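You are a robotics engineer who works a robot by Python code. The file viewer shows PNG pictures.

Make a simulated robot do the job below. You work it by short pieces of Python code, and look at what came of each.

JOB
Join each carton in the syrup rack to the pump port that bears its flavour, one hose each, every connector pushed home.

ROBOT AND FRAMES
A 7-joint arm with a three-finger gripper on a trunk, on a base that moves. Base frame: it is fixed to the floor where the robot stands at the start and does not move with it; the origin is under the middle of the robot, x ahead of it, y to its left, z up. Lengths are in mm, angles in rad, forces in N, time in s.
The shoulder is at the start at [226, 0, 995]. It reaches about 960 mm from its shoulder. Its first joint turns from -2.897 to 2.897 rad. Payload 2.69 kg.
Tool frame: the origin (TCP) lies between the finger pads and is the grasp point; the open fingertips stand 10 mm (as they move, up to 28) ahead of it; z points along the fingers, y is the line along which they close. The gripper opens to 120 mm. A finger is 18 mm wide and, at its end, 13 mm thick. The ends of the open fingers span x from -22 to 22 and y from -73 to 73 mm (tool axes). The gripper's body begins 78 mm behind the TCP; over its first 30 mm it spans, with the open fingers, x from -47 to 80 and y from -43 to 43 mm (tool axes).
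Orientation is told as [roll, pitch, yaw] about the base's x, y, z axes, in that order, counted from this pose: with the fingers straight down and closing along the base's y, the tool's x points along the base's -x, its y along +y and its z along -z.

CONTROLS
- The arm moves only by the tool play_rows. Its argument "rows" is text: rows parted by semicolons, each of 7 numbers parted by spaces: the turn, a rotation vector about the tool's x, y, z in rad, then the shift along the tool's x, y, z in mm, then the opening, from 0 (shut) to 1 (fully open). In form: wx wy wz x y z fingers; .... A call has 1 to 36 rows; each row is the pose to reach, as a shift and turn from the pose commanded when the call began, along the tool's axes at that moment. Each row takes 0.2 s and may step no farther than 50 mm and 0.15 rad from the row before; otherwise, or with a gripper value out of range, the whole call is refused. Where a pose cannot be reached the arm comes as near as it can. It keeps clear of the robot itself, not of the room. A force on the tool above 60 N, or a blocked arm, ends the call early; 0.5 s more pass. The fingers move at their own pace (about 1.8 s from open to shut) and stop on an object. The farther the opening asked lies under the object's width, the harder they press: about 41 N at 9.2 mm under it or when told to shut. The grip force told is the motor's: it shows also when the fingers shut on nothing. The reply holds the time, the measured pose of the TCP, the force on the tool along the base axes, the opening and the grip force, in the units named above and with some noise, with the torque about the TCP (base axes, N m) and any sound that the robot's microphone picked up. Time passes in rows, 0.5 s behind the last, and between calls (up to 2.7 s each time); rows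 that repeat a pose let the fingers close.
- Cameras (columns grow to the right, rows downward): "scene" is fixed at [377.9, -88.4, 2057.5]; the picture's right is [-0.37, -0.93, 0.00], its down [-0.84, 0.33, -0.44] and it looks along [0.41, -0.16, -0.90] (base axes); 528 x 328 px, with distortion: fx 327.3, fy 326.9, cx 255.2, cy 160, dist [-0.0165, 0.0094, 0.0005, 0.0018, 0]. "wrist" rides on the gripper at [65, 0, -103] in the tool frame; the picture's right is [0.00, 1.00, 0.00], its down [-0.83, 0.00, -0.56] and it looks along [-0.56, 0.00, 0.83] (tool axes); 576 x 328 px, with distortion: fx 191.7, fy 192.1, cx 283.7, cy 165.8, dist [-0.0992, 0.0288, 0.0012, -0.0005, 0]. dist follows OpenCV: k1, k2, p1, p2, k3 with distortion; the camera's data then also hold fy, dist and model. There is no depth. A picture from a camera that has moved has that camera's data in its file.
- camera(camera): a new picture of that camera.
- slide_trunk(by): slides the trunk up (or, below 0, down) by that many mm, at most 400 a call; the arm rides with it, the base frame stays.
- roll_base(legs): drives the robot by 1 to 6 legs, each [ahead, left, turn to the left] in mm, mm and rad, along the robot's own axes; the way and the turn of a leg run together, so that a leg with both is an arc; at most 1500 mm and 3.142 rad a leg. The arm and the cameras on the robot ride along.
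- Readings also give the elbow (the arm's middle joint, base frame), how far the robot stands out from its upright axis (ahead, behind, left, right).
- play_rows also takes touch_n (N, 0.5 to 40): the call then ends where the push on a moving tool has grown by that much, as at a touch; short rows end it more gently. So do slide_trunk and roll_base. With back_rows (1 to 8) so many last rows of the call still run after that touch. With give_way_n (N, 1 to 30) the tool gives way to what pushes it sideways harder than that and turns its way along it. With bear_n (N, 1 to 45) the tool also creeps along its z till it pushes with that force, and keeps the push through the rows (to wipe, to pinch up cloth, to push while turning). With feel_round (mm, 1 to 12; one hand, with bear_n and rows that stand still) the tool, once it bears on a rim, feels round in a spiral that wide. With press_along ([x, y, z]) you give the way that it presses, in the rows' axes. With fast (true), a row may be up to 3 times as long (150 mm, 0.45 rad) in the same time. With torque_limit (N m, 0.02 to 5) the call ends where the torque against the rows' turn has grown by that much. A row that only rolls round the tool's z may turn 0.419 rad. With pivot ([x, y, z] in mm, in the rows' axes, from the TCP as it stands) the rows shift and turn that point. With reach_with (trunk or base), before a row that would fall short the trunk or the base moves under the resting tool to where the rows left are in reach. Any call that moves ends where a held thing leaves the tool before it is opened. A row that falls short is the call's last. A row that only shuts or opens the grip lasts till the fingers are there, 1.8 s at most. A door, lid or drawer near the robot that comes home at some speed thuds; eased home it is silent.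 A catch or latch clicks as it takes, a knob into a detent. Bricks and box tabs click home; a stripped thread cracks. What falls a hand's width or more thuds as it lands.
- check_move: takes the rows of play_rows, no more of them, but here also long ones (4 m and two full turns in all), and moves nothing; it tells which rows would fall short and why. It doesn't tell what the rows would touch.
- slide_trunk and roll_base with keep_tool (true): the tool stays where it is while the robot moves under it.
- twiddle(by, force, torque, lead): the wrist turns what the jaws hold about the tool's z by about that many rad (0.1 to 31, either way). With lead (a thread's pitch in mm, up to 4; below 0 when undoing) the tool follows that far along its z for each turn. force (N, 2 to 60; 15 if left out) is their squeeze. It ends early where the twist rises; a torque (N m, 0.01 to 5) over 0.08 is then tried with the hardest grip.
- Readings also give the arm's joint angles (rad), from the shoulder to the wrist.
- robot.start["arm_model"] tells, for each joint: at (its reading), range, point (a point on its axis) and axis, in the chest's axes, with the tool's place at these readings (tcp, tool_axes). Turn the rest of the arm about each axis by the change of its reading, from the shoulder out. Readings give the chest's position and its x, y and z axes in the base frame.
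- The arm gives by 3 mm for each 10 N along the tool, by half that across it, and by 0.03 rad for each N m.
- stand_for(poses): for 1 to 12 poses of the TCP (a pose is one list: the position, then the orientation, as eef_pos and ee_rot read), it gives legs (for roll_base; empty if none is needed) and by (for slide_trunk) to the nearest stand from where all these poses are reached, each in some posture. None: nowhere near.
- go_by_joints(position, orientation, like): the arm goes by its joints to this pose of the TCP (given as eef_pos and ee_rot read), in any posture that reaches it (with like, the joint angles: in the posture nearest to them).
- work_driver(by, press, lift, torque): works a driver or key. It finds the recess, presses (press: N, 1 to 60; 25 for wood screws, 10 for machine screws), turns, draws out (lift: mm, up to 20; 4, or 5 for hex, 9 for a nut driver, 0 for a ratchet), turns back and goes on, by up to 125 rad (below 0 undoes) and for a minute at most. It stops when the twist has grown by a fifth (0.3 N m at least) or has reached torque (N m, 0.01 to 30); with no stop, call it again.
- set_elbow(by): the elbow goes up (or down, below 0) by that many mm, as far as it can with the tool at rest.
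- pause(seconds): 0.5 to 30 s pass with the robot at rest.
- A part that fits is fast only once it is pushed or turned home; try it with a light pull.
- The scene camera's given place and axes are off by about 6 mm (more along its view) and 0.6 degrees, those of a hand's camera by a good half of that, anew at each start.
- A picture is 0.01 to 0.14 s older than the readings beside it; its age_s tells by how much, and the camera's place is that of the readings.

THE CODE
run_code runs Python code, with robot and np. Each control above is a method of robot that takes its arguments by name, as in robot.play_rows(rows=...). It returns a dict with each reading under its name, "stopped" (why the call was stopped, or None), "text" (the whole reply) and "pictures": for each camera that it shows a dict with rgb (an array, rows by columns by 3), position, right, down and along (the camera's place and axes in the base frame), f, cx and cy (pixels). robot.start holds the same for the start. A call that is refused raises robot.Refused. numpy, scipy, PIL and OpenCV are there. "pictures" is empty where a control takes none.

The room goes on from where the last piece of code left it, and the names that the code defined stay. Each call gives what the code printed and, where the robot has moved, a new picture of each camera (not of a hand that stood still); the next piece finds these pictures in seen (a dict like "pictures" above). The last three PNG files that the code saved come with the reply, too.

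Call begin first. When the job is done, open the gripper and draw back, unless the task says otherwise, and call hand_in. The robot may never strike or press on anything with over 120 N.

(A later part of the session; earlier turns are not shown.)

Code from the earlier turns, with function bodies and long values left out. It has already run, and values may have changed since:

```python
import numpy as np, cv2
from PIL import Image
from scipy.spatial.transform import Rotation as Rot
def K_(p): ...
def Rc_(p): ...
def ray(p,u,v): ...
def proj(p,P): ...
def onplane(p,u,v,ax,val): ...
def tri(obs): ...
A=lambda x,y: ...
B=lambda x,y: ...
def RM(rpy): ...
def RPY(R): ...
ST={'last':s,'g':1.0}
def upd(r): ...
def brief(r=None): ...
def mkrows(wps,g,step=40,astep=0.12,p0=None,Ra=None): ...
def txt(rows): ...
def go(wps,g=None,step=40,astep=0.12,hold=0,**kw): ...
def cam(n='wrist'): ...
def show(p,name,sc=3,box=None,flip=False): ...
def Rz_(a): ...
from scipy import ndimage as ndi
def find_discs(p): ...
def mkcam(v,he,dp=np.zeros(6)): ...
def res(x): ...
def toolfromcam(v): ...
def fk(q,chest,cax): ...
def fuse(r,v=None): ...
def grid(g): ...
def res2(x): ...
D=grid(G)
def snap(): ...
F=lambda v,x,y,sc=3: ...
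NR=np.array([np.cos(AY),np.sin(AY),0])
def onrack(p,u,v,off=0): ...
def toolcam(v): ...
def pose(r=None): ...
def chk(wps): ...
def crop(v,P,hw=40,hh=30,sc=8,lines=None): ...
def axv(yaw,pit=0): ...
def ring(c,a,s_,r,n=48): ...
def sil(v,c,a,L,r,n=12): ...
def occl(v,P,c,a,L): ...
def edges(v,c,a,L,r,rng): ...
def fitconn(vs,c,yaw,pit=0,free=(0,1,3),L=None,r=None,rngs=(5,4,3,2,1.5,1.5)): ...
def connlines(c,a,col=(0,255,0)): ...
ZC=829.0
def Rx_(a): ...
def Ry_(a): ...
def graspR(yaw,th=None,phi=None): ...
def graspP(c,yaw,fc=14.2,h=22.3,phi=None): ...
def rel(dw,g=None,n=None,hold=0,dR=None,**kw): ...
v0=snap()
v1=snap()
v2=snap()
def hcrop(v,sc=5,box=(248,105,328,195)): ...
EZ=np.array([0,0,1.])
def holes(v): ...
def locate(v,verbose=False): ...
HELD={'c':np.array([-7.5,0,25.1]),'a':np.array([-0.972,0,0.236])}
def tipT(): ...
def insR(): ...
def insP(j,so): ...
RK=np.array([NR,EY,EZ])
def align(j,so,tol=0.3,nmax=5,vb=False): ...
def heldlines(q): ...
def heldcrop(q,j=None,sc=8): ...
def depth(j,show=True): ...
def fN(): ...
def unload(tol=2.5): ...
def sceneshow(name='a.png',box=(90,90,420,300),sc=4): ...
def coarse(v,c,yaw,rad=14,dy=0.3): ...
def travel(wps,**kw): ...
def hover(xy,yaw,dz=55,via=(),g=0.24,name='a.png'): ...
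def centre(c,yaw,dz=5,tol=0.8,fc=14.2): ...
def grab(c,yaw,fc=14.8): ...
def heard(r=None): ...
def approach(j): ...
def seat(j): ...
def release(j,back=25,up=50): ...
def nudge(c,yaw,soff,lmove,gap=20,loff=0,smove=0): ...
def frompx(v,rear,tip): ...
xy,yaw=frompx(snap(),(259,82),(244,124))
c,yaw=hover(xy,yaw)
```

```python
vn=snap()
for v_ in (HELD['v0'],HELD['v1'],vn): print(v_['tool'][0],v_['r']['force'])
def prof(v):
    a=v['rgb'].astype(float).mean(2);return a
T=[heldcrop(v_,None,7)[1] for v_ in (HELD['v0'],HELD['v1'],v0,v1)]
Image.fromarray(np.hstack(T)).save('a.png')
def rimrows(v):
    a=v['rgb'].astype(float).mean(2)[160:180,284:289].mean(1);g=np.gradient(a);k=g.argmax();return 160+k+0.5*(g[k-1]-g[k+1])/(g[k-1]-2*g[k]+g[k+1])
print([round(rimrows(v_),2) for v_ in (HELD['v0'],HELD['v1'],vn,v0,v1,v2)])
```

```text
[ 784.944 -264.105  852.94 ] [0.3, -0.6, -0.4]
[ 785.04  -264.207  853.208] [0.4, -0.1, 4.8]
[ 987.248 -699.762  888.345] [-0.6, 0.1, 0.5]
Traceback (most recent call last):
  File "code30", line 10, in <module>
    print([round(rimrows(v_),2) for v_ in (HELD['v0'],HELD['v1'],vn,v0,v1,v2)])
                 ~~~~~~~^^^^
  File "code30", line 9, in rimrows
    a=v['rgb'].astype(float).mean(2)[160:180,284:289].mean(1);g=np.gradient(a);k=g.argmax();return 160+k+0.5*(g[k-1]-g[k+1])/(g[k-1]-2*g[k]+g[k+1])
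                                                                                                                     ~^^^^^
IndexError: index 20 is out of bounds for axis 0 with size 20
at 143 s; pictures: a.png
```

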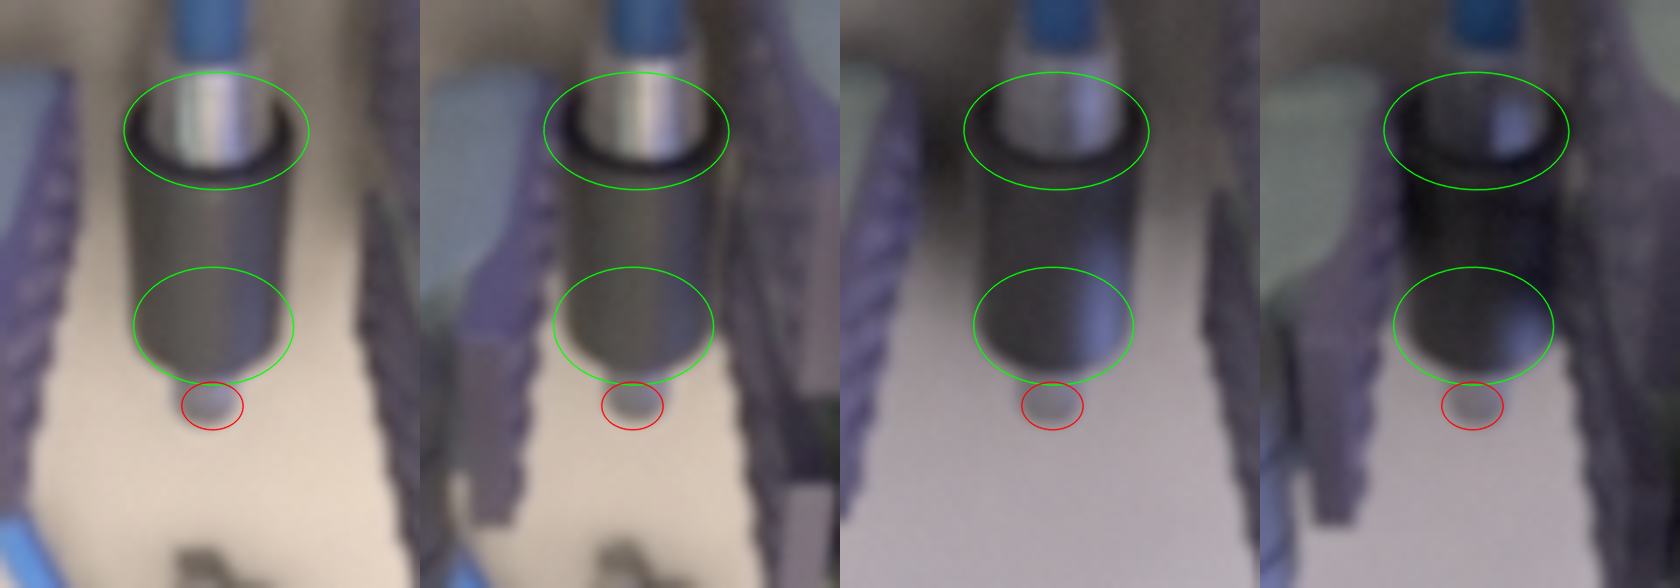

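```python
ok=seat(7)
if ok: release(7)
```

```text
tip [ 5.996 -0.086  0.827] F [-0.709 -0.279  3.3  ] T [-0.02, -0.17, -0.02] gap 18.0 ["stopped in row 16: the force on the tool changed by as much as was asked; the commanded pose now lies on the row's line, as far along as the tool got"]
 tip [14.149 -0.229 -0.001] F [-10.504   0.016   2.4  ] T [0.0, 0.13, 0.01] gap 18.0 ['heard: snap']
 tip [15.304  0.01  -0.171] F [-10.419  -0.487   3.1  ] T [-0.03, 0.21, 0.01] gap 18.0 []
 tip [15.323 -0.129 -0.111] F [-19.949   2.      2.9  ] T [0.04, 0.39, 0.18] gap 18.0 []
 tip [15.284 -0.071 -0.046] F [-1.474 -2.457  3.   ] T [-0.02, 0.03, -0.02] gap 18.0 []
snap True
t 157.7 pos [986.1, -698.8, 938.1] rot [0.09, -0.241, 0.007] F [-0.4, -0.8, -0.1] gap 30.7 0.0 stop None {}
at 158 s; pictures: scene, wrist, b.png
```

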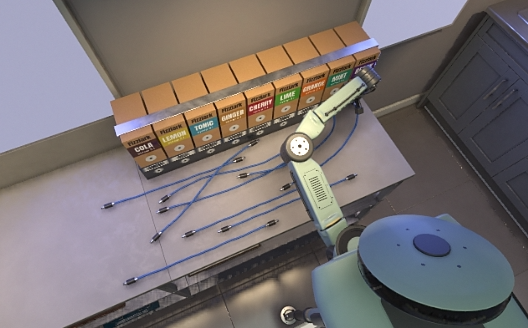

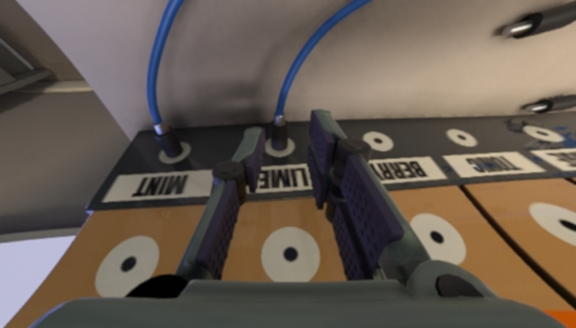

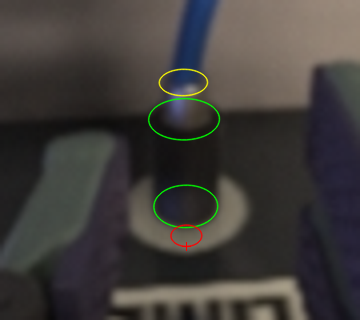

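```python
def topmap(v,y0,y1,x0=590,x1=1050,sc=1.3,z=826,name='a.png'):
    ys=np.arange(y0,y1,-1/sc);xs=np.arange(x1,x0,-1/sc);Y,X=np.meshgrid(ys,xs)
    P=np.c_[X.ravel(),Y.ravel(),np.full(X.size,z)];cc=(P-v['position'])@Rc_(v)
    n=cc[:,:2]/np.maximum(cc[:,2:],1e-3);k=v['dist'];r2=(n**2).sum(1);bad=(cc[:,2]<10)|(r2>5);r2=np.minimum(r2,5);f=1+k[0]*r2+k[1]*r2**2
    u=v['f']*(n[:,0]*f+2*k[2]*n[:,0]*n[:,1]+k[3]*(r2+2*n[:,0]**2))+v['cx'];w=v['fy']*(n[:,1]*f+k[2]*(r2+2*n[:,1]**2)+2*k[3]*n[:,0]*n[:,1])+v['cy']
    u[bad]=-10;w[bad]=-10
    im=cv2.remap(v['rgb'],np.float32(u.reshape(X.shape)),np.float32(w.reshape(X.shape)),cv2.INTER_CUBIC)
    for x in range(600,x1,100):
        for y in range(int(np.ceil(y1/100)*100),int(y0)+1,100):
            q=(int((y0-y)*sc),int((x1-x)*sc));cv2.drawMarker(im,q,(255,0,0),cv2.MARKER_CROSS,7,1)
            if x==600: cv2.putText(im,str(y),(q[0]-15,q[1]-6),0,0.4,(255,255,0),1)
        cv2.putText(im,str(x),(2,int((x1-x)*sc)-3),0,0.4,(255,255,0),1)
    Image.fromarray(im).save(name);return im
def overview(y,x=800,z=1060,span=450,via=(),name='a.png'):
    ST['g']=1.0
    travel(list(via)+[((x,y,z),RM([0,0.05,0.03]))],hold=3);v=snap();topmap(v,y+span,y-span,name=name);return v
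ST['g']=0.26
travel([((900,-650,1050),None)])
ov=overview(-400,x=850,z=1060)
```

```text
at 161 s; pictures: scene, wrist, a.png
```

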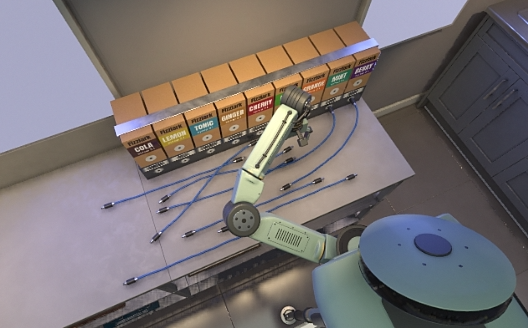

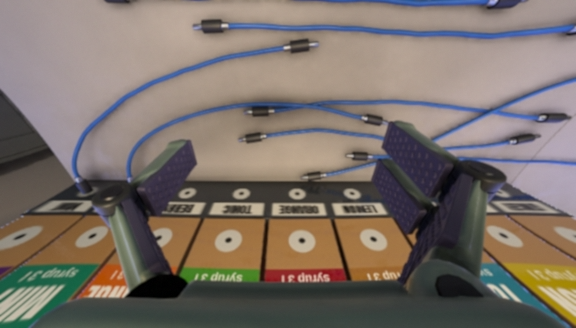

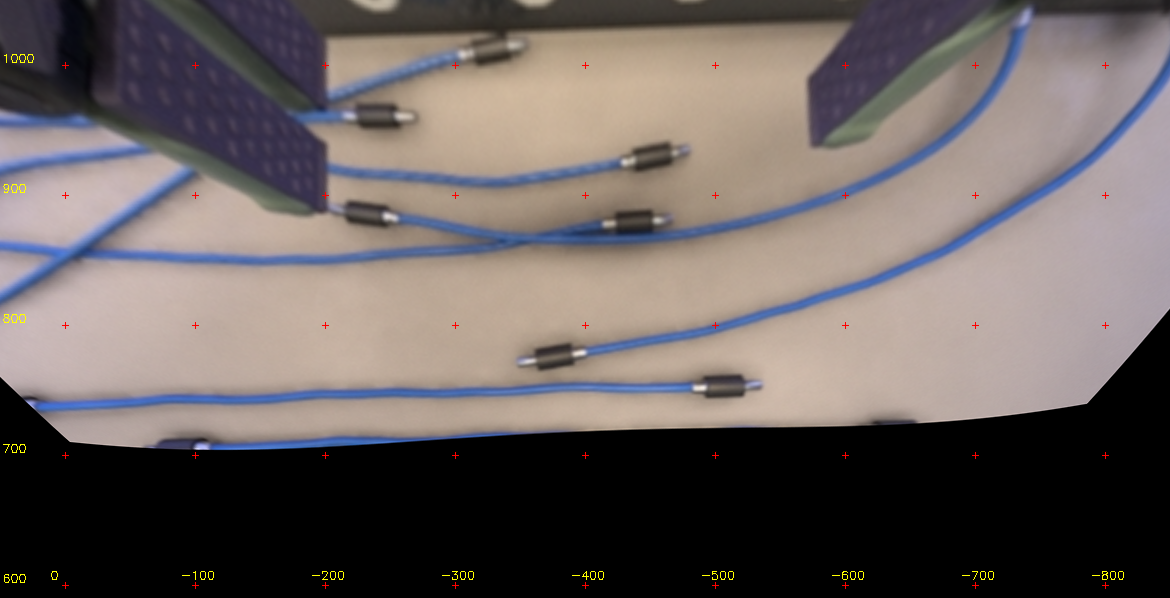

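```python
ST['g']=0.24
print(chk([((800,-400,980),graspR(0.9)),((776,-390,910),graspR(1.75)),((776,-390,850),None)]))
c,yaw=hover((776,-376),1.75,via=[((800,-400,980),graspR(0.9))],name='b.png')
nudge(c,yaw,-40,-24,gap=19)
v=snap();c,yaw=coarse(v,c+[18,0,0],yaw-0.1,rad=24)
c,yaw=hover(c[:2],yaw)
```

```text
every row is in reach
fit [ 774.163 -377.709  829.       1.735] 0.1 42 q [-1.077, 1.984, 1.489, 2.19, -1.97, -1.663, -2.841] elbow [626.2, -149.2, 1185.7]
 nudge h 22.0
  None [-0.1, 0.7, 0.6]
fit [ 784.091 -368.271  829.       1.787] 0.12 32 q [-1.082, 1.984, 1.503, 2.154, -1.981, -1.653, -2.883] elbow [625.7, -148.2, 1184.0]
at 174 s; pictures: scene, wrist, b.png, a.png
```

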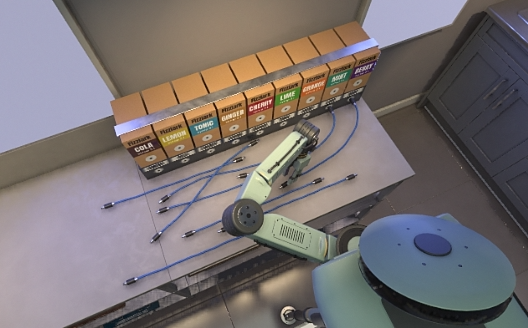

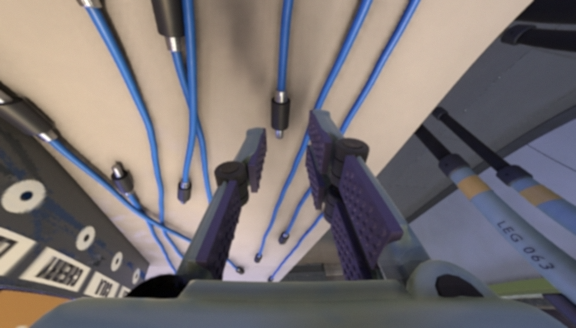

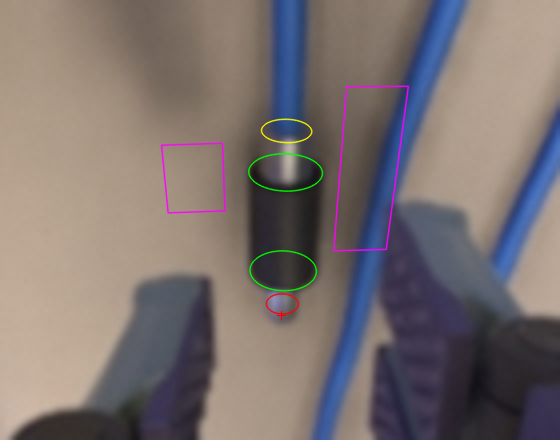

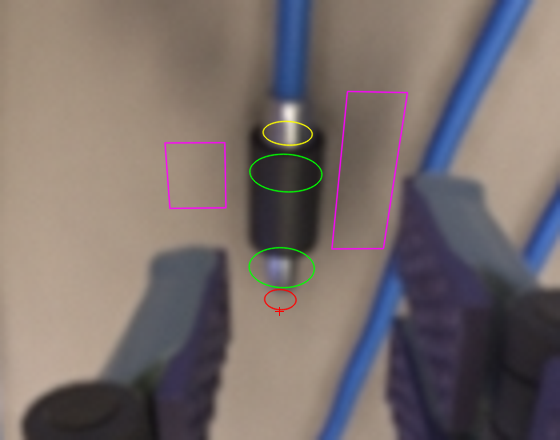

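```python
def fitscore(v,x):
    e,n,ok=edges(v,x[:3],axv(x[3]),x[5],x[6],1.5);rr=np.abs(np.sum((proj(v,sil(v,x[:3],axv(x[3]),x[5],x[6])[0])-e)*n,1))
    w=np.r_[np.ones(24),2*np.ones(24)];return float((w*ok*np.exp(-(rr/0.5)**2)).sum())
def robustfit(v,c,yaw,rad=14):
    c,yaw=coarse(v,c,yaw,rad=rad);best=None
    for o in(0,-5,5,-10,10):
        try: x,e,n=fitconn([v],c+axv(yaw)*o,yaw,rngs=(3,2,1.5))
        except Exception: continue
        sc=fitscore(v,x)
        if best is None or sc>best[0]: best=(sc,x,e,n)
    return best
def hover(xy,yaw,dz=55,via=(),g=0.24,name='a.png',rad=14,move=True):
    c=np.array([xy[0],xy[1],ZC]);ST['g']=g
    if move: travel(list(via)+[(graspP(c,yaw)+[0,0,dz]-axv(yaw)*5,graspR(yaw))],hold=1)
    v=snap();sc,x,e,n=robustfit(v,c,yaw,rad);print('fit',x[:4],'score',round(sc),round(e,2),n,'q',ST['last']['joint angles'],'elbow',ST['last']['elbow'])
    c,yaw=x[:3],x[3];a=axv(yaw);l=np.cross(EZ,a);z=-EZ*8
    fp=lambda x0,x1,y0,y1:(np.array([c+z+a*s_+l*t for s_,t in[(x0,y0),(x1,y0),(x1,y1),(x0,y1),(x0,y0)]]),(255,0,255))
    Image.fromarray(crop(v,c,70,55,4,connlines(c,a)+[fp(-30,14,14,28),fp(-17,1,-14,-28)])[0]).save(name)
    return c,yaw
c,yaw=hover(c[:2],yaw,move=False)
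```

```text
fit [ 786.048 -377.179  829.       1.787] score 55 0.07 42 q [-1.082, 1.984, 1.503, 2.154, -1.981, -1.653, -2.883] elbow [625.7, -148.2, 1184.0]
at 174 s; pictures: a.png
```

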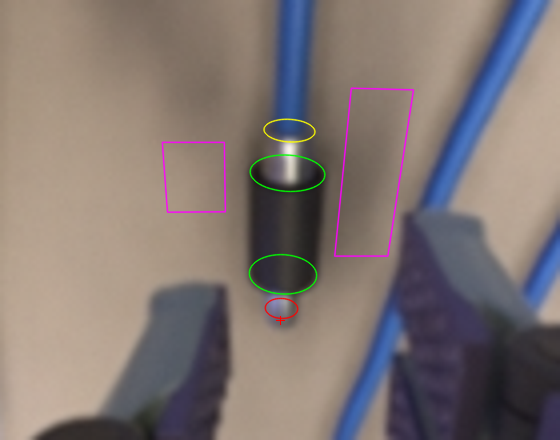

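```python
grab(c,yaw)
travel([((795,-410,950),graspR(1.6)),((850,-500,1000),graspR(1.0)),((915,-620,1005),graspR(0.4)),(insP(16,25),insR())],step=25,astep=0.08,hold=1);brief()
approach(16)
```

```text
centre 2 [ 0.364  0.58  -0.862] 0.007 0.16 41
 h 23.7 in tool [-7.481 -0.372 25.032] [-0.97   0.008  0.244] f 13.4 0.17 41 True
 gap 18.0 40.8
t 188.8 pos [971.7, -701.0, 994.8] rot [0.094, -0.246, 0.01] F [0.3, 0.5, 0.2] gap 18.0 41.0 stop None {}
 align [7.605 1.904 4.085] rot [-6.202  0.807 -1.465] [4, 5, 6, 14, 15, 16, 17]
 align [ 0.072  0.481 -0.09 ] rot [-4.441  0.434 -2.42 ] [4, 5, 6, 14, 15, 16, 17]
 align [ 9.076  0.48  -0.091] rot [-4.387  0.464 -2.393] [4, 5, 6, 14, 15, 16, 17]
 align [ 0.509  0.641 -1.011] rot [-5.205 -0.162 -3.073] [4, 5, 6, 14, 15, 17]
 align [-0.112  0.225 -0.829] rot [-5.223  1.264 -2.905] [4, 5, 6, 14, 15, 17]
 align [ 0.532 -0.887  0.38 ] rot [-4.987  1.282 -2.614] [4, 5, 6, 14, 15, 17]
at 191 s; pictures: scene, wrist, a.png
```

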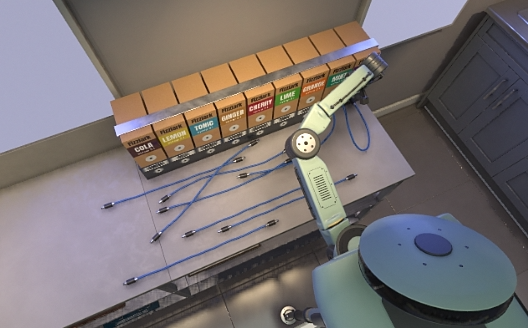

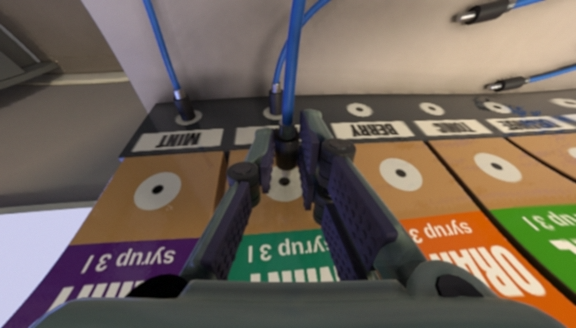

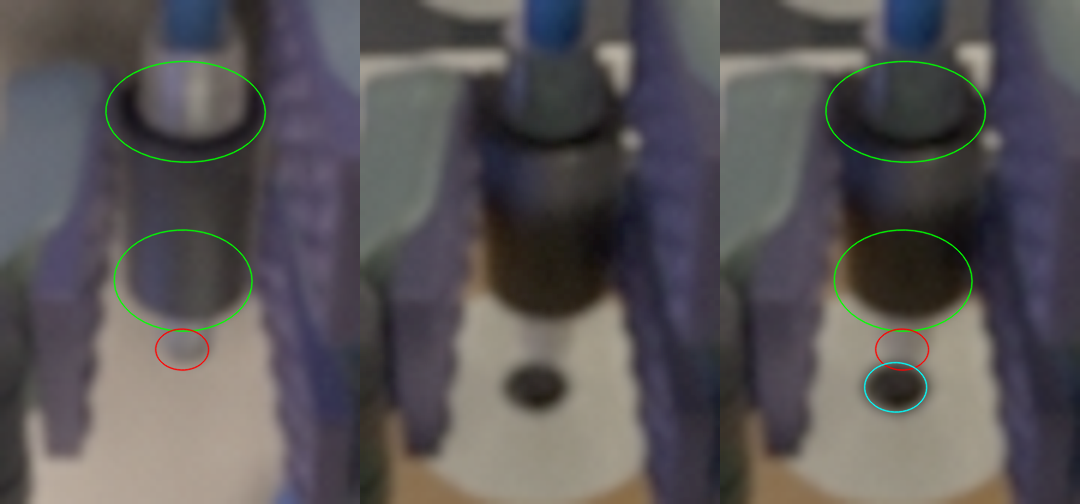

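```python
def align(j,so,tol=0.3,nmax=5,vb=False):
    for i in range(nmax):
        v=snap();q,H=locate(v,vb);p,R=q['tool']
        e=RK@(D[j]-NR*so-(p+R@tipT()));dR=insR()@R.T;da=Rot.from_matrix(dR).as_rotvec()
        if np.hypot(e[1],e[2])<tol and abs(e[0])<1.8 and np.linalg.norm(da)<0.015: break
        if i==nmax-1: break
        if np.linalg.norm(da)>0.012: rel(RK.T@e-(dR@R-R)@tipT(),dR=dR,hold=1)
        else: rel(RK.T@np.where(np.abs(e)<2,0.55*e,e),hold=1)
    print(' align',i,e,'rot',da*1000,[h[0] for h in H])
    return q,e
def approach(j):
    q,e=align(j,16,tol=0.8,nmax=3);q,e=align(j,7,tol=0.5,nmax=7)
    t,t2=heldcrop(q,j,4);t0=heldcrop(HELD['v1'],None,4)[1]
    Image.fromarray(np.hstack([t0,t,t2])).save('a.png');return e
HELD['c'][1]=0.6
approach(16)
ok=seat(16)
if ok: release(16)
```

```text
align 1 [-1.583  0.596  0.362] rot [-5.196  3.339 -2.385] [4, 5, 6, 14, 15, 16, 17]
 align 5 [ 0.147 -0.363 -0.254] rot [-4.993  1.334 -2.914] [4, 5, 6, 14, 15, 17]
 tip [ 5.338 -0.68   1.285] F [-0.751 -1.678  0.1  ] T [-0.07, 0.02, -0.09] gap 18.0 ["stopped in row 17: the force on the tool changed by as much as was asked; the commanded pose now lies on the row's line, as far along as the tool got"]
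 tip [14.778 -0.777  1.147] F [-14.191   0.526   1.9  ] T [-0.01, 0.23, 0.09] gap 18.0 ['heard: snap']
 tip [14.907 -0.783  1.033] F [-21.418   3.045   1.9  ] T [0.01, 0.39, 0.3] gap 18.0 []
 tip [14.826 -0.753  1.275] F [-1.589 -2.954  1.5  ] T [0.01, -0.04, -0.01] gap 18.0 []
snap True
t 207.1 pos [985.7, -699.4, 1050.2] rot [0.091, -0.249, 0.006] F [-0.4, -0.1, -0.3] gap 31.8 0.1 stop None {}
at 207 s; pictures: scene, wrist, a.png, b.png
```

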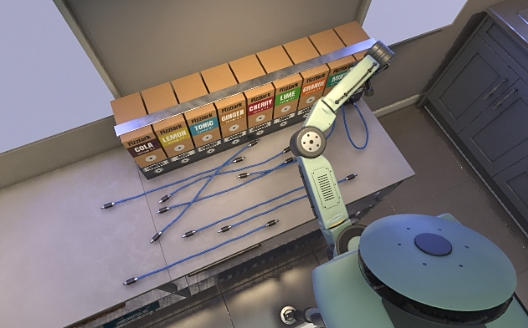

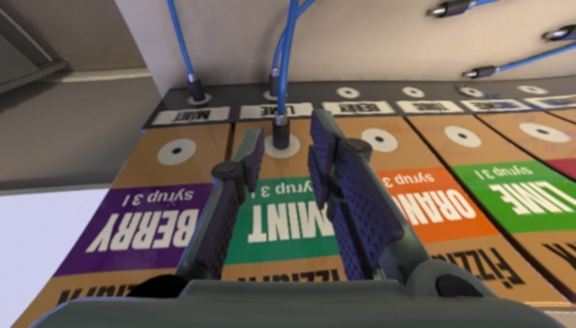

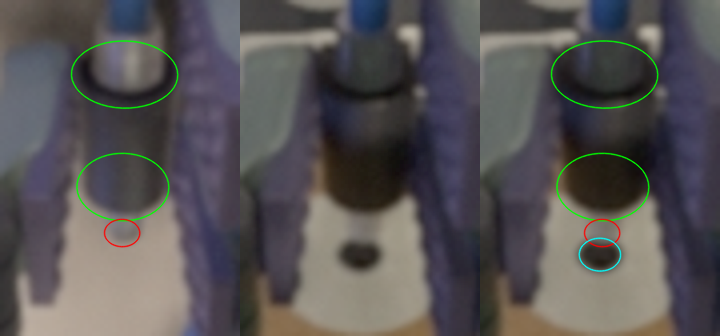

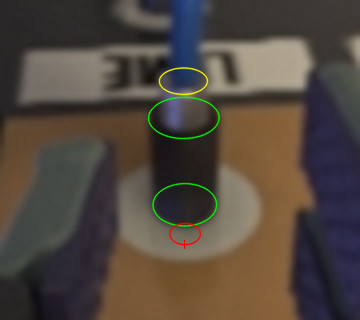

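```python
travel([((900,-680,1080),None)])
c,yaw=hover((717,-640),-1.55,via=[((740,-640,1060),graspR(-1.0)),((717,-625,980),graspR(-1.55))])
```

```text
fit [ 719.42  -638.638  829.      -1.535] score 56 0.09 42 q [-0.689, 1.524, 1.223, 2.454, -1.674, -1.609, -0.209] elbow [737.0, -219.6, 1033.2]
at 212 s; pictures: scene, wrist, a.png
```

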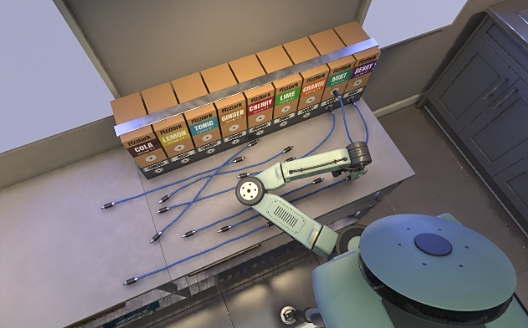

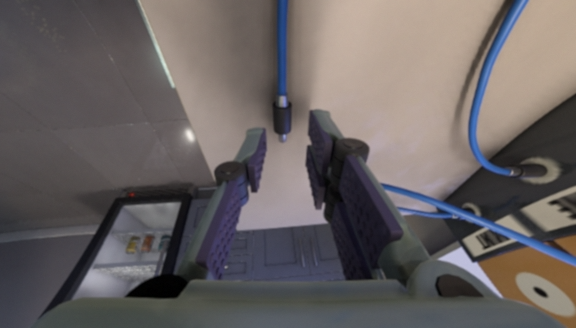

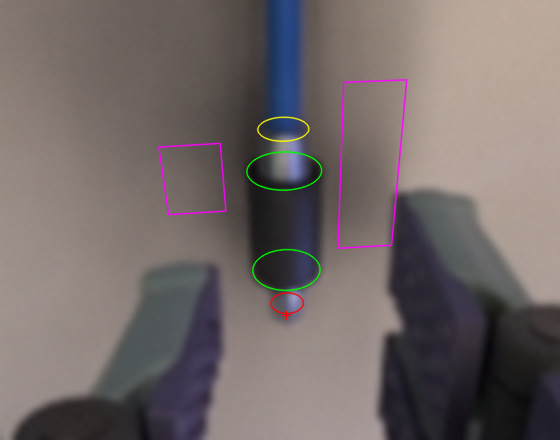

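```python
grab(c,yaw,fc=15.4)
travel([((720,-650,990),None),((790,-790,1030),graspR(-0.9)),((900,-820,1020),graspR(-0.25)),(insP(17,22),insR())],step=25,astep=0.08,hold=1);brief()
e=approach(17)
```

```text
centre 3 [0.329 0.956 0.08 ] 0.01 0.1 41
 h 22.0 in tool [-8.63  -0.743 25.224] [-0.971 -0.006  0.239] f 14.4 0.13 42 True
 gap 18.0 40.6
t 227.7 pos [975.9, -810.5, 999.5] rot [0.09, -0.243, 0.007] F [0.0, 0.2, 0.4] gap 18.0 41.3 stop None {}
 align 2 [-0.221  0.015 -0.448] rot [ 0.739 -1.375  2.744] [5, 15, 17]
 align 4 [ 0.14  -0.027  0.297] rot [ 1.767 -2.498  2.332] [15]
at 231 s; pictures: scene, wrist, a.png
```

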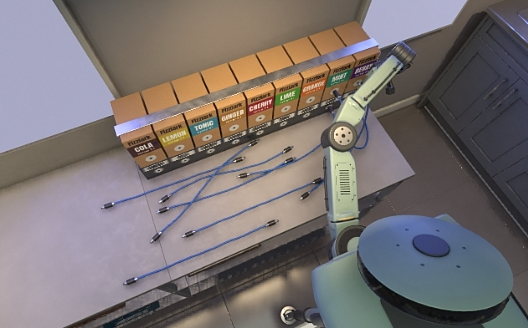

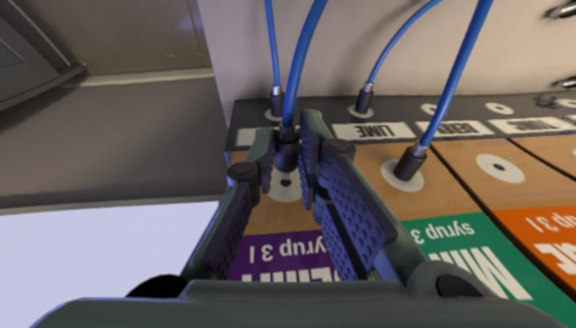

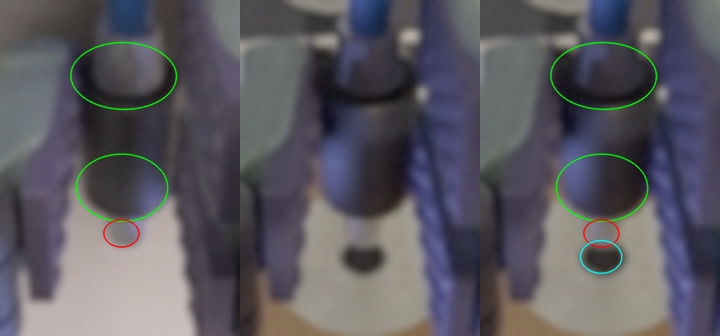

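```python
ok=seat(17)
if ok:
    release(17)
    travel([((900,-740,1100),None)])
    ov=overview(-450,x=790,z=1080)
```

```text
tip [ 7.314  0.232 -0.64 ] F [ 1.435  1.157 -0.5  ] T [0.02, -0.11, 0.03] gap 18.0 ["stopped in row 16: the force on the tool changed by as much as was asked; the commanded pose now lies on the row's line, as far along as the tool got"]
 tip [11.962  0.478 -0.595] F [-12.138   5.567  -3.1  ] T [0.1, 0.39, 0.22] gap 18.0 []
 tip [15.968  0.051 -0.651] F [-10.205   3.308  -1.9  ] T [0.1, 0.28, 0.15] gap 18.0 ['heard: snap']
 tip [15.79  -0.275 -0.488] F [-14.722   6.145  -3.8  ] T [0.07, 0.35, 0.24] gap 18.0 []
 tip [15.987 -0.185 -1.07 ] F [-22.54    8.981  -4.9  ] T [0.13, 0.5, 0.3] gap 18.0 []
 tip [15.997 -0.118 -0.709] F [-4.866  4.548 -0.7  ] T [0.07, 0.17, 0.14] gap 18.0 []
snap True
t 244.5 pos [989.1, -811.4, 1046.5] rot [0.092, -0.243, 0.009] F [0.3, 0.8, 0.1] gap 30.9 0.2 stop None {}
at 248 s; pictures: scene, wrist, b.png, a.png
```

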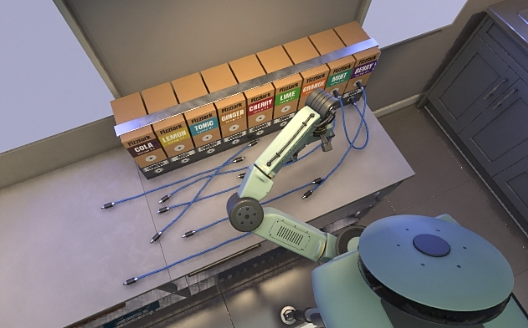

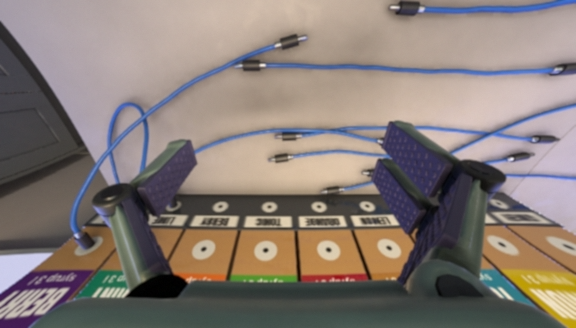

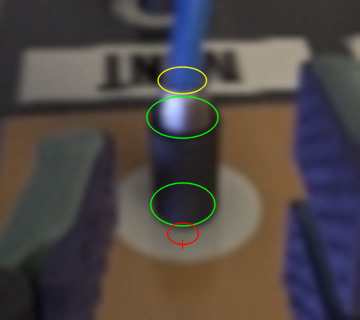

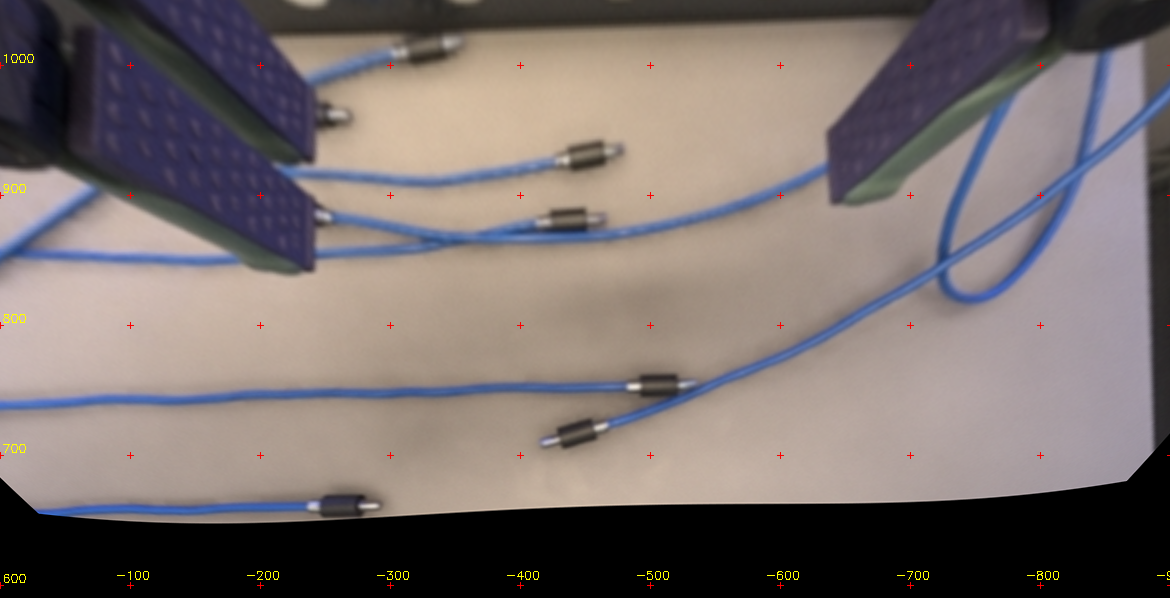

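```python
r=upd(robot.roll_base(legs=[[0,-240,0]],keep_tool=True));brief();print(r['robot x, y, heading'],r['joint angles'],r['elbow'])
ST['g']=0.24
c,yaw=hover((717,-443),1.85,via=[((740,-450,1000),graspR(1.0))])
vh=snap();print(fitconn([ov,vh],c,yaw,free=(0,1,2,3,4)))
```

```text
t 253.2 pos [793.3, -456.9, 1082.6] rot [0.0, 0.052, 0.023] F [-0.1, 0.3, -0.5] gap 119.7 0.1 stop None {}
[210.5, -662.9, -0.005] [-1.473, 1.904, 1.07, 1.761, -2.054, -2.012, -0.508] [501.9, -336.1, 1163.8]
fit [ 715.705 -445.524  829.       1.85 ] score 53 0.07 42 q [-1.639, 1.915, 1.419, 2.253, -1.847, -1.716, -2.468] elbow [450.4, -325.2, 1159.5]
(array([ 715.428, -444.267,  827.091,    1.856,   -0.001,   27.5  ,    8.4  ]), 0.20513599142249855, 83)
at 257 s; pictures: scene, wrist, a.png
```

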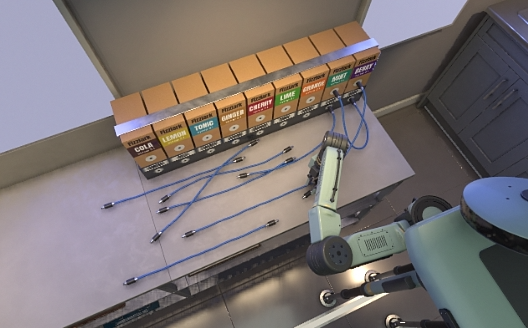

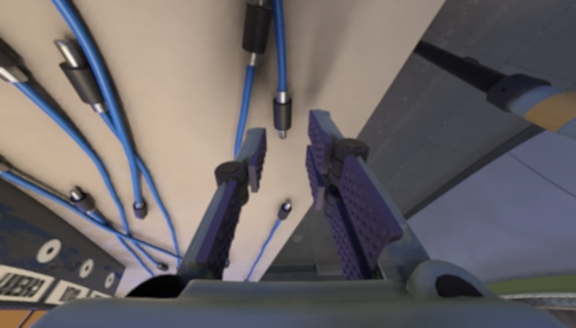

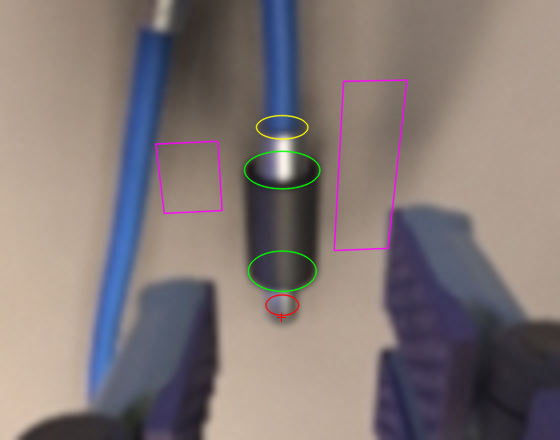

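```python
grab(c,yaw,fc=15.4)
travel([((735,-445,915),graspR(1.7)),((810,-480,920),graspR(1.15)),((890,-555,910),graspR(0.45)),(insP(6,22),insR())],step=25,astep=0.08,hold=1);brief()
e=approach(6)
```

```text
centre 1 [-0.661 -0.139 -0.209] 0.011 0.14 42
 h 22.6 in tool [-10.954   1.99   26.039] [-0.971  0.006  0.239] f 16.9 0.09 42 True
 gap 17.9 40.5
t 270.8 pos [965.3, -593.2, 890.8] rot [0.089, -0.243, 0.007] F [0.7, 0.1, 0.4] gap 17.9 40.8 stop None {}
 align 2 [-0.631 -0.969  0.803] rot [0.225 4.26  0.544] [4, 5, 6]
 align 6 [ 0.447 -0.512  0.21 ] rot [0.055 3.953 1.724] [4, 5]
at 275 s; pictures: scene, wrist, a.png
```

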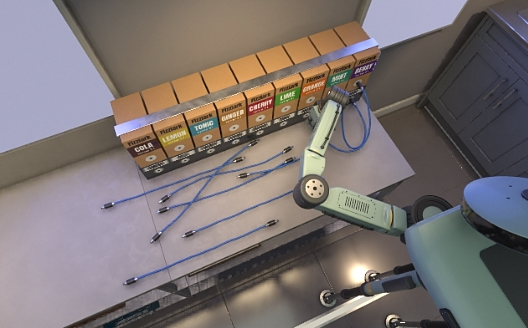

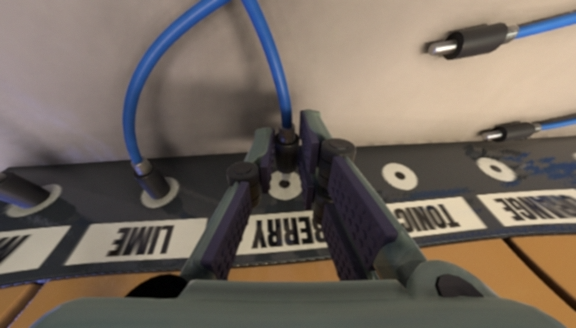

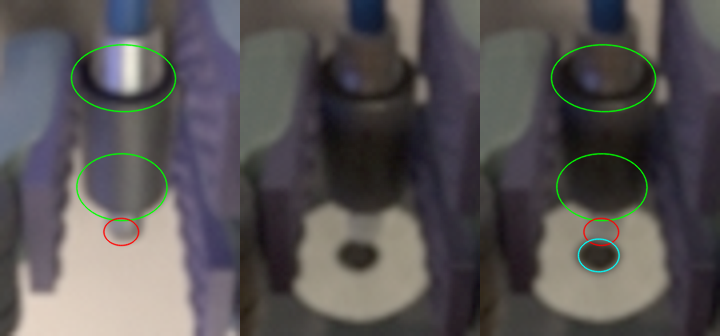

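```python
HELD['c'][1]=1.2
q,e=align(6,7,tol=0.5,nmax=7)
Image.fromarray(np.hstack(heldcrop(q,6,4))).save('a.png')
ok=seat(6)
if ok: release(6)
```

```text
align 1 [-0.244  0.127  0.092] rot [-0.284  4.41   1.143] [4, 5]
 tip [ 7.78   0.087 -0.553] F [ 1.581 -0.648 -0.4  ] T [-0.01, -0.04, 0.04] gap 17.9 ["stopped in row 17: the force on the tool changed by as much as was asked; the commanded pose now lies on the row's line, as far along as the tool got"]
 tip [14.854  0.171 -0.508] F [-11.161  -1.866   1.6  ] T [0.0, 0.13, -0.05] gap 17.9 ['heard: snap']
 tip [16.674  0.008 -0.493] F [-11.134  -0.966   0.   ] T [0.03, 0.22, -0.03] gap 17.9 []
 tip [17.115  0.379 -0.951] F [-20.718  -0.278  -0.3  ] T [-0.04, 0.37, 0.06] gap 17.9 []
 tip [16.888  0.193 -0.526] F [-3.846 -1.485 -0.2  ] T [0.03, 0.14, 0.01] gap 17.9 []
snap True
t 287.9 pos [982.3, -590.6, 937.7] rot [0.089, -0.241, 0.009] F [-0.5, 0.7, 0.7] gap 31.5 0.0 stop None {}
at 288 s; pictures: scene, wrist, a.png, b.png
```

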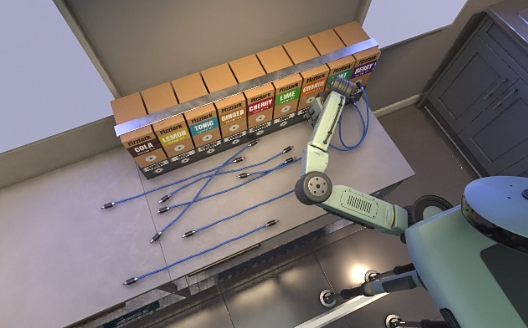

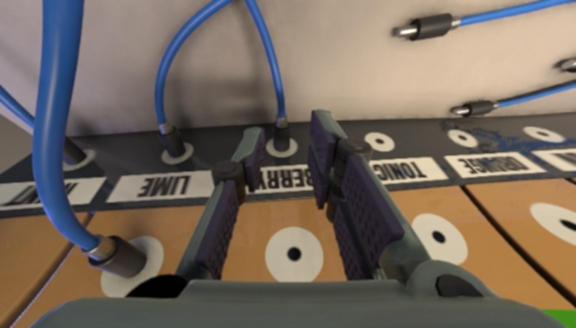

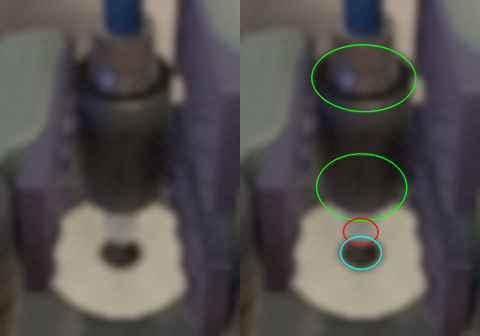

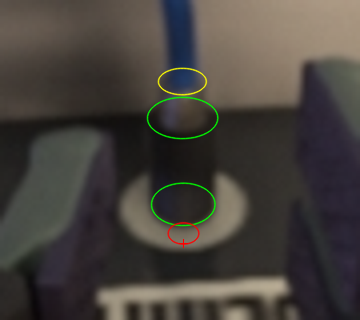

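```python
def rimfit(q,j):
    """gap (mm) between the body's front face and the flange, from the front rim's outline against the disc"""
    s_=0.;lum=q['rgb'].astype(float).mean(2)
    for rng in(2.5,2,1.5,1.5):
        c=D[j]-NR*(13.75+s_);P,Q=sil(q,c,NR,27.5,8.7,n=16);P,Q=P[32:48][3:-3],Q[32:48][3:-3]
        uv=proj(q,P);tn=proj(q,P+Q*0.1)-uv;n=np.c_[tn[:,1],-tn[:,0]];n/=np.linalg.norm(n,axis=1)[:,None];n*=np.sign(np.sum(n*(uv-proj(q,c)),1))[:,None]
        ts=np.arange(-rng-1,rng+1.01,0.25);S_=uv[:,None]+ts[None,:,None]*n[:,None];I=ndi.map_coordinates(lum,[S_[...,1],S_[...,0]],order=3)
        g=np.clip(I[:,4:]-I[:,:-4],0,None)**2;off=(g*ts[2:-2]).sum(1)/(g.sum(1)+1e-9);J=np.sum((proj(q,P-NR)-uv)*n,1)
        s_+=np.median(off/J)
    return s_,np.abs(J).mean()
def inspect(js,pos,R,via=()):
    travel(list(via)+[(pos,R)],hold=3);q,H=locate(snap());T=[]
    for j in js:
        try: g_,J=rimfit(q,j)
        except Exception as ex: g_,J=np.nan,np.nan
        print(' j',j,'gap %.2f'%g_,'px/mm %.2f'%J,end=';')
        t=crop(dict(q,rgb=np.uint8(255*(q['rgb']/255.)**0.7)),D[j]-NR*10,24,24,6)[0];T.append(t)
    print(' holes',[h[0] for h in H]);return q,np.hstack(T)
ST['g']=1.0
js=[6,7,8,16,17]
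q1,t1=inspect(js,(960,-600,1045),RM([0,-0.05,-0.35]),via=[((950,-570,1040),None)])
q2,t2=inspect(js,(955,-690,1060),RM([0,-0.1,0.03]))
q3,t3=inspect(js,(960,-800,1060),RM([0,-0.1,0.03]))
Image.fromarray(np.vstack([t1,t2,t3])).save('a.png')
```

```text
j 6 gap 0.49 px/mm 0.56; j 7 gap 0.98 px/mm 0.53; j 8 gap 1.08 px/mm 0.51; j 16 gap -0.24 px/mm 0.64; j 17 gap -0.27 px/mm 0.64; holes [4, 5, 15]
 j 6 gap 0.00 px/mm 0.52; j 7 gap 0.47 px/mm 0.52; j 8 gap -0.25 px/mm 0.53; j 16 gap -0.57 px/mm 0.58; j 17 gap -1.16 px/mm 0.62; holes [4, 13]
 j 6 gap -6.82 px/mm 0.54; j 7 gap 0.60 px/mm 0.54; j 8 gap -0.23 px/mm 0.53; j 16 gap 0.11 px/mm 0.63; j 17 gap -0.51 px/mm 0.59; holes [14]
at 293 s; pictures: scene, wrist, a.png
```

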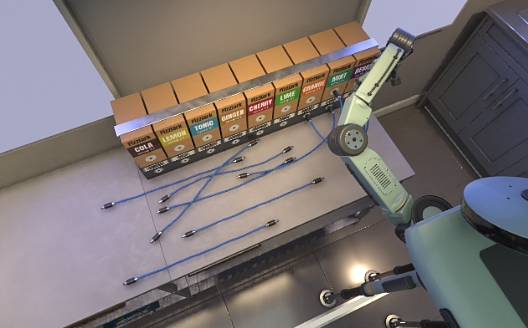

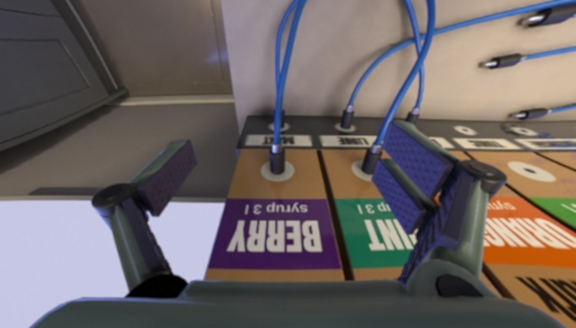

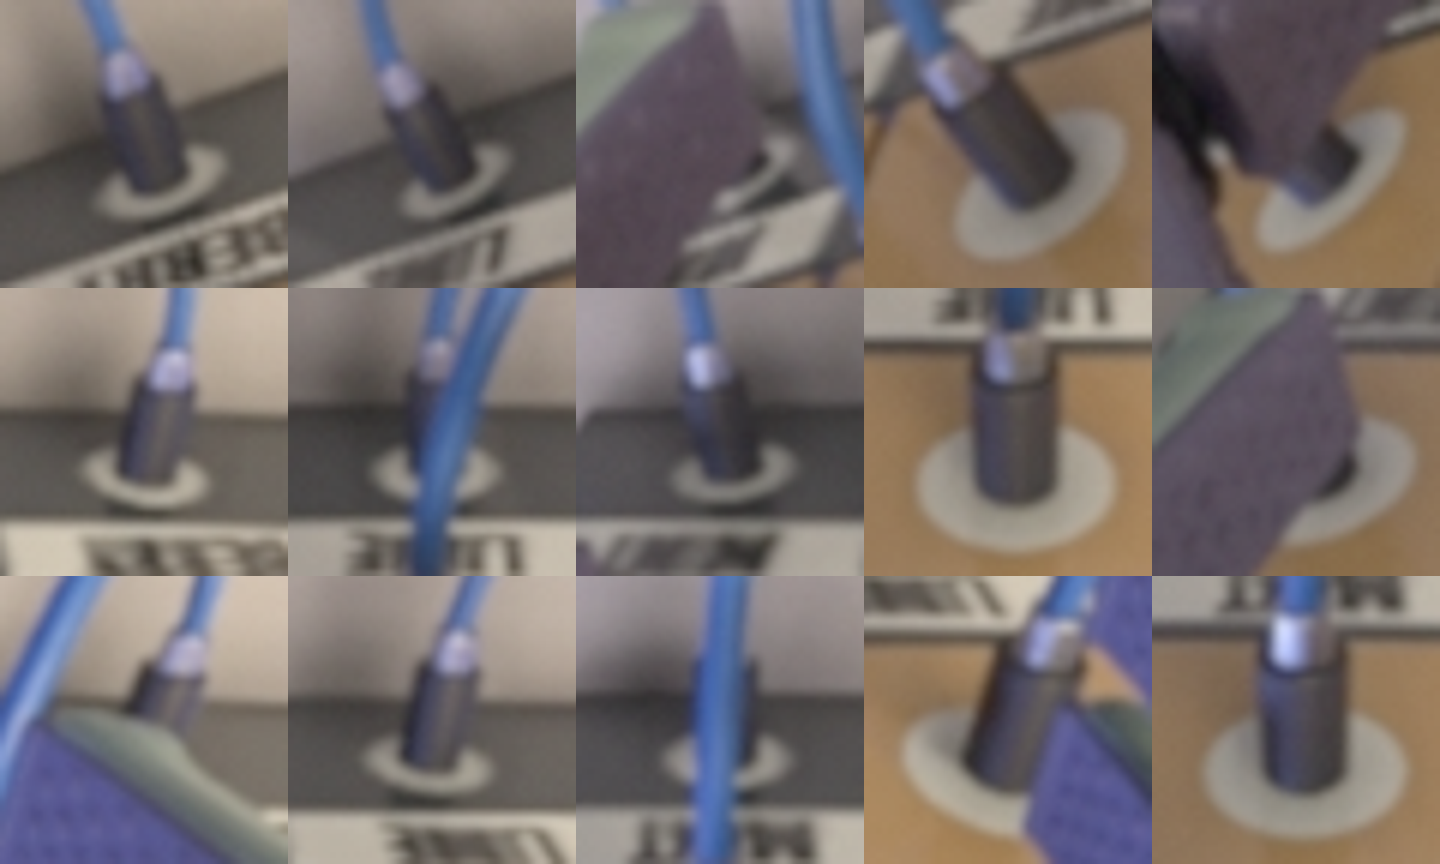

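```python
ST['g']=0.24
c,yaw=hover((931,-453),-1.4,via=[((880,-700,1090),None),((890,-460,1060),graspR(-1.0)),((925,-440,980),graspR(-1.4))])
```

```text
fit [ 928.524 -452.231  829.      -1.382] score 52 0.12 42 q [-1.34, 1.562, 1.297, 1.597, -1.756, -1.658, 1.119] elbow [552.2, -322.3, 1036.2]
at 297 s; pictures: scene, wrist, a.png
```

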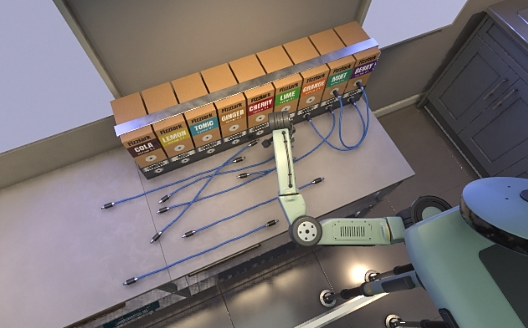

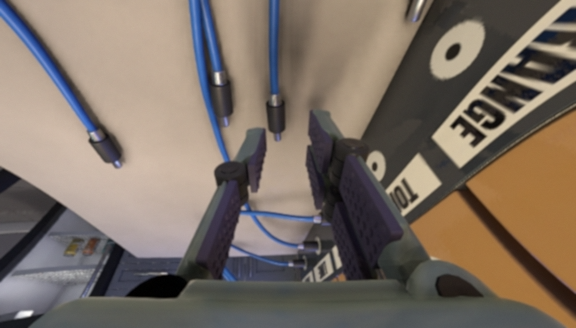

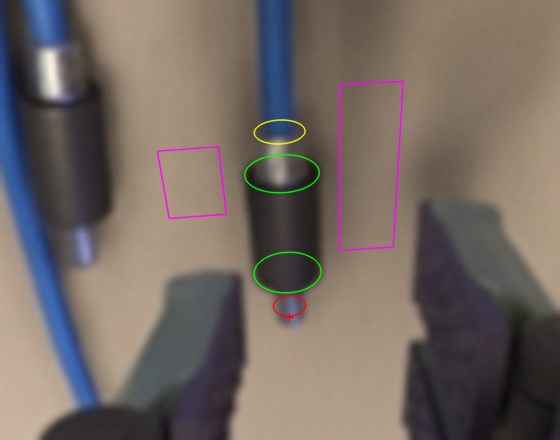

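```python
def inhand(q):
    """offset of the held body's front rim from the model: tool y (mm) and picture row (px)"""
    T=toolcam(q);lum=q['rgb'].astype(float).mean(2);dy=0;dv=0;a=HELD['a']
    for rng in(3,2,1.5):
        c=HELD['c']+[0,dy,0];P,Q=sil(T,c,a,27.5,8.4,n=20);P,Q=P[40:60][2:-2],Q[40:60][2:-2]
        uv=proj(T,P);tn=proj(T,P+Q*0.1)-uv;n=np.c_[tn[:,1],-tn[:,0]];n/=np.linalg.norm(n,axis=1)[:,None];n*=np.sign(np.sum(n*(uv-proj(T,c)),1))[:,None]
        uv=uv+[0,dv];ts=np.arange(-rng-1,rng+1.01,0.25);S_=uv[:,None]+ts[None,:,None]*n[:,None];I=ndi.map_coordinates(np.sqrt(lum),[S_[...,1],S_[...,0]],order=3)
        g=np.clip(I[:,4:]-I[:,:-4],0,None)**2;off=(g*ts[2:-2]).sum(1)/(g.sum(1)+1e-9);w=np.sqrt(g.max(1))
        w*=np.abs(n[:,0])>0.3
        s2=np.linalg.lstsq(n*w[:,None],off*w,rcond=None)[0];dy+=s2[0]/1.25;dv+=s2[1]
    return dy,dv
def approach(j):
    q,e=align(j,16,tol=0.8,nmax=3);q,e=align(j,7,tol=0.8,nmax=2)
    d0=inhand(HELD['v1']);dy,dv=inhand(q);print(' inhand',np.round(d0,2),round(dy,2),round(dv,2))
    HELD['c'][1]+=float(np.clip(dy,-1,1))
    q,e=align(j,7,tol=0.5,nmax=7)
    t,t2=heldcrop(q,j,4);t0=heldcrop(HELD['v1'],None,4)[1]
    Image.fromarray(np.hstack([t0,t,t2])).save('a.png');return e,dy,dv
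grab(c,yaw,fc=16.2)
travel([((925,-465,900),graspR(-0.9)),((945,-485,897),graspR(-0.3)),(insP(5,22),insR())],step=25,astep=0.08,hold=1);brief()
e=approach(5)
```

```text
centre 3 [ 0.675 -0.159 -1.379] 0.007 0.11 41
 h 22.1 in tool [-9.605  1.993 25.683] [-0.971  0.     0.239] f 15.5 0.09 42 True
 gap 18.1 40.5
t 310.5 pos [963.7, -481.0, 889.0] rot [0.088, -0.246, 0.007] F [0.0, -1.0, 0.2] gap 18.1 40.5 stop None {}
 align 2 [-0.046  0.6    0.285] rot [-0.319  5.032  4.831] [3, 4, 5]
 align 1 [ 0.029 -0.254  0.61 ] rot [1.337 3.343 3.534] [3, 4]
 inhand [0.61 0.24] 0.52 0.08
 align 4 [-0.855 -0.475 -0.064] rot [0.46  5.2   3.521] [3, 4]
at 314 s; pictures: scene, wrist, a.png
```

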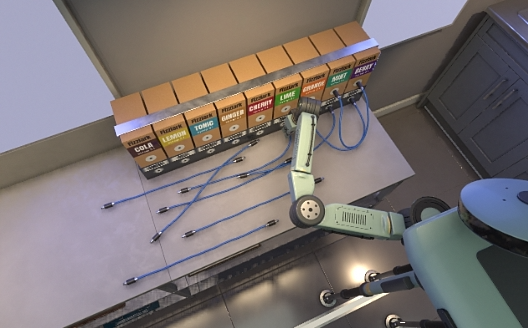

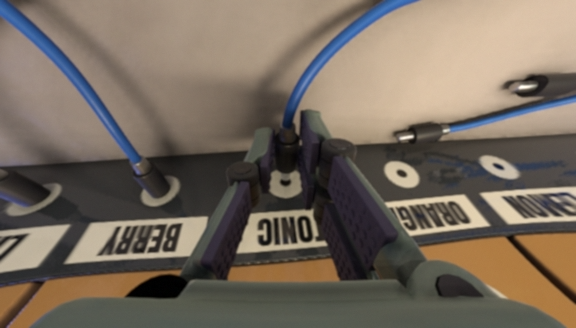

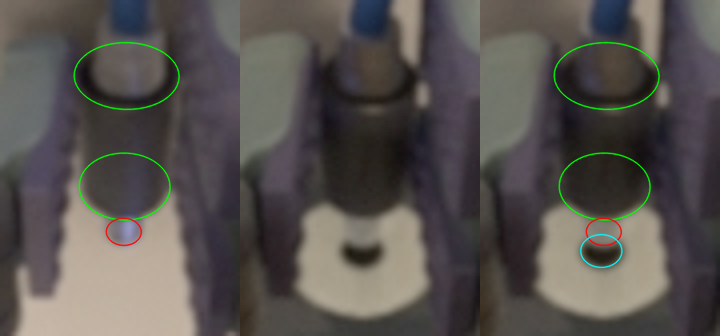

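```python
ok=seat(5)
if ok:
    release(5)
    travel([((920,-440,1040),None)])
    ov=overview(-250,x=850,z=1070)
```

```text
tip [ 3.091  0.06  -0.169] F [ 1.435  1.157 -0.6  ] T [0.02, 0.03, 0.01] gap 18.1 ["stopped in row 13: the force on the tool changed by as much as was asked; the commanded pose now lies on the row's line, as far along as the tool got"]
NOT ENTERED
at 318 s; pictures: scene, wrist
```

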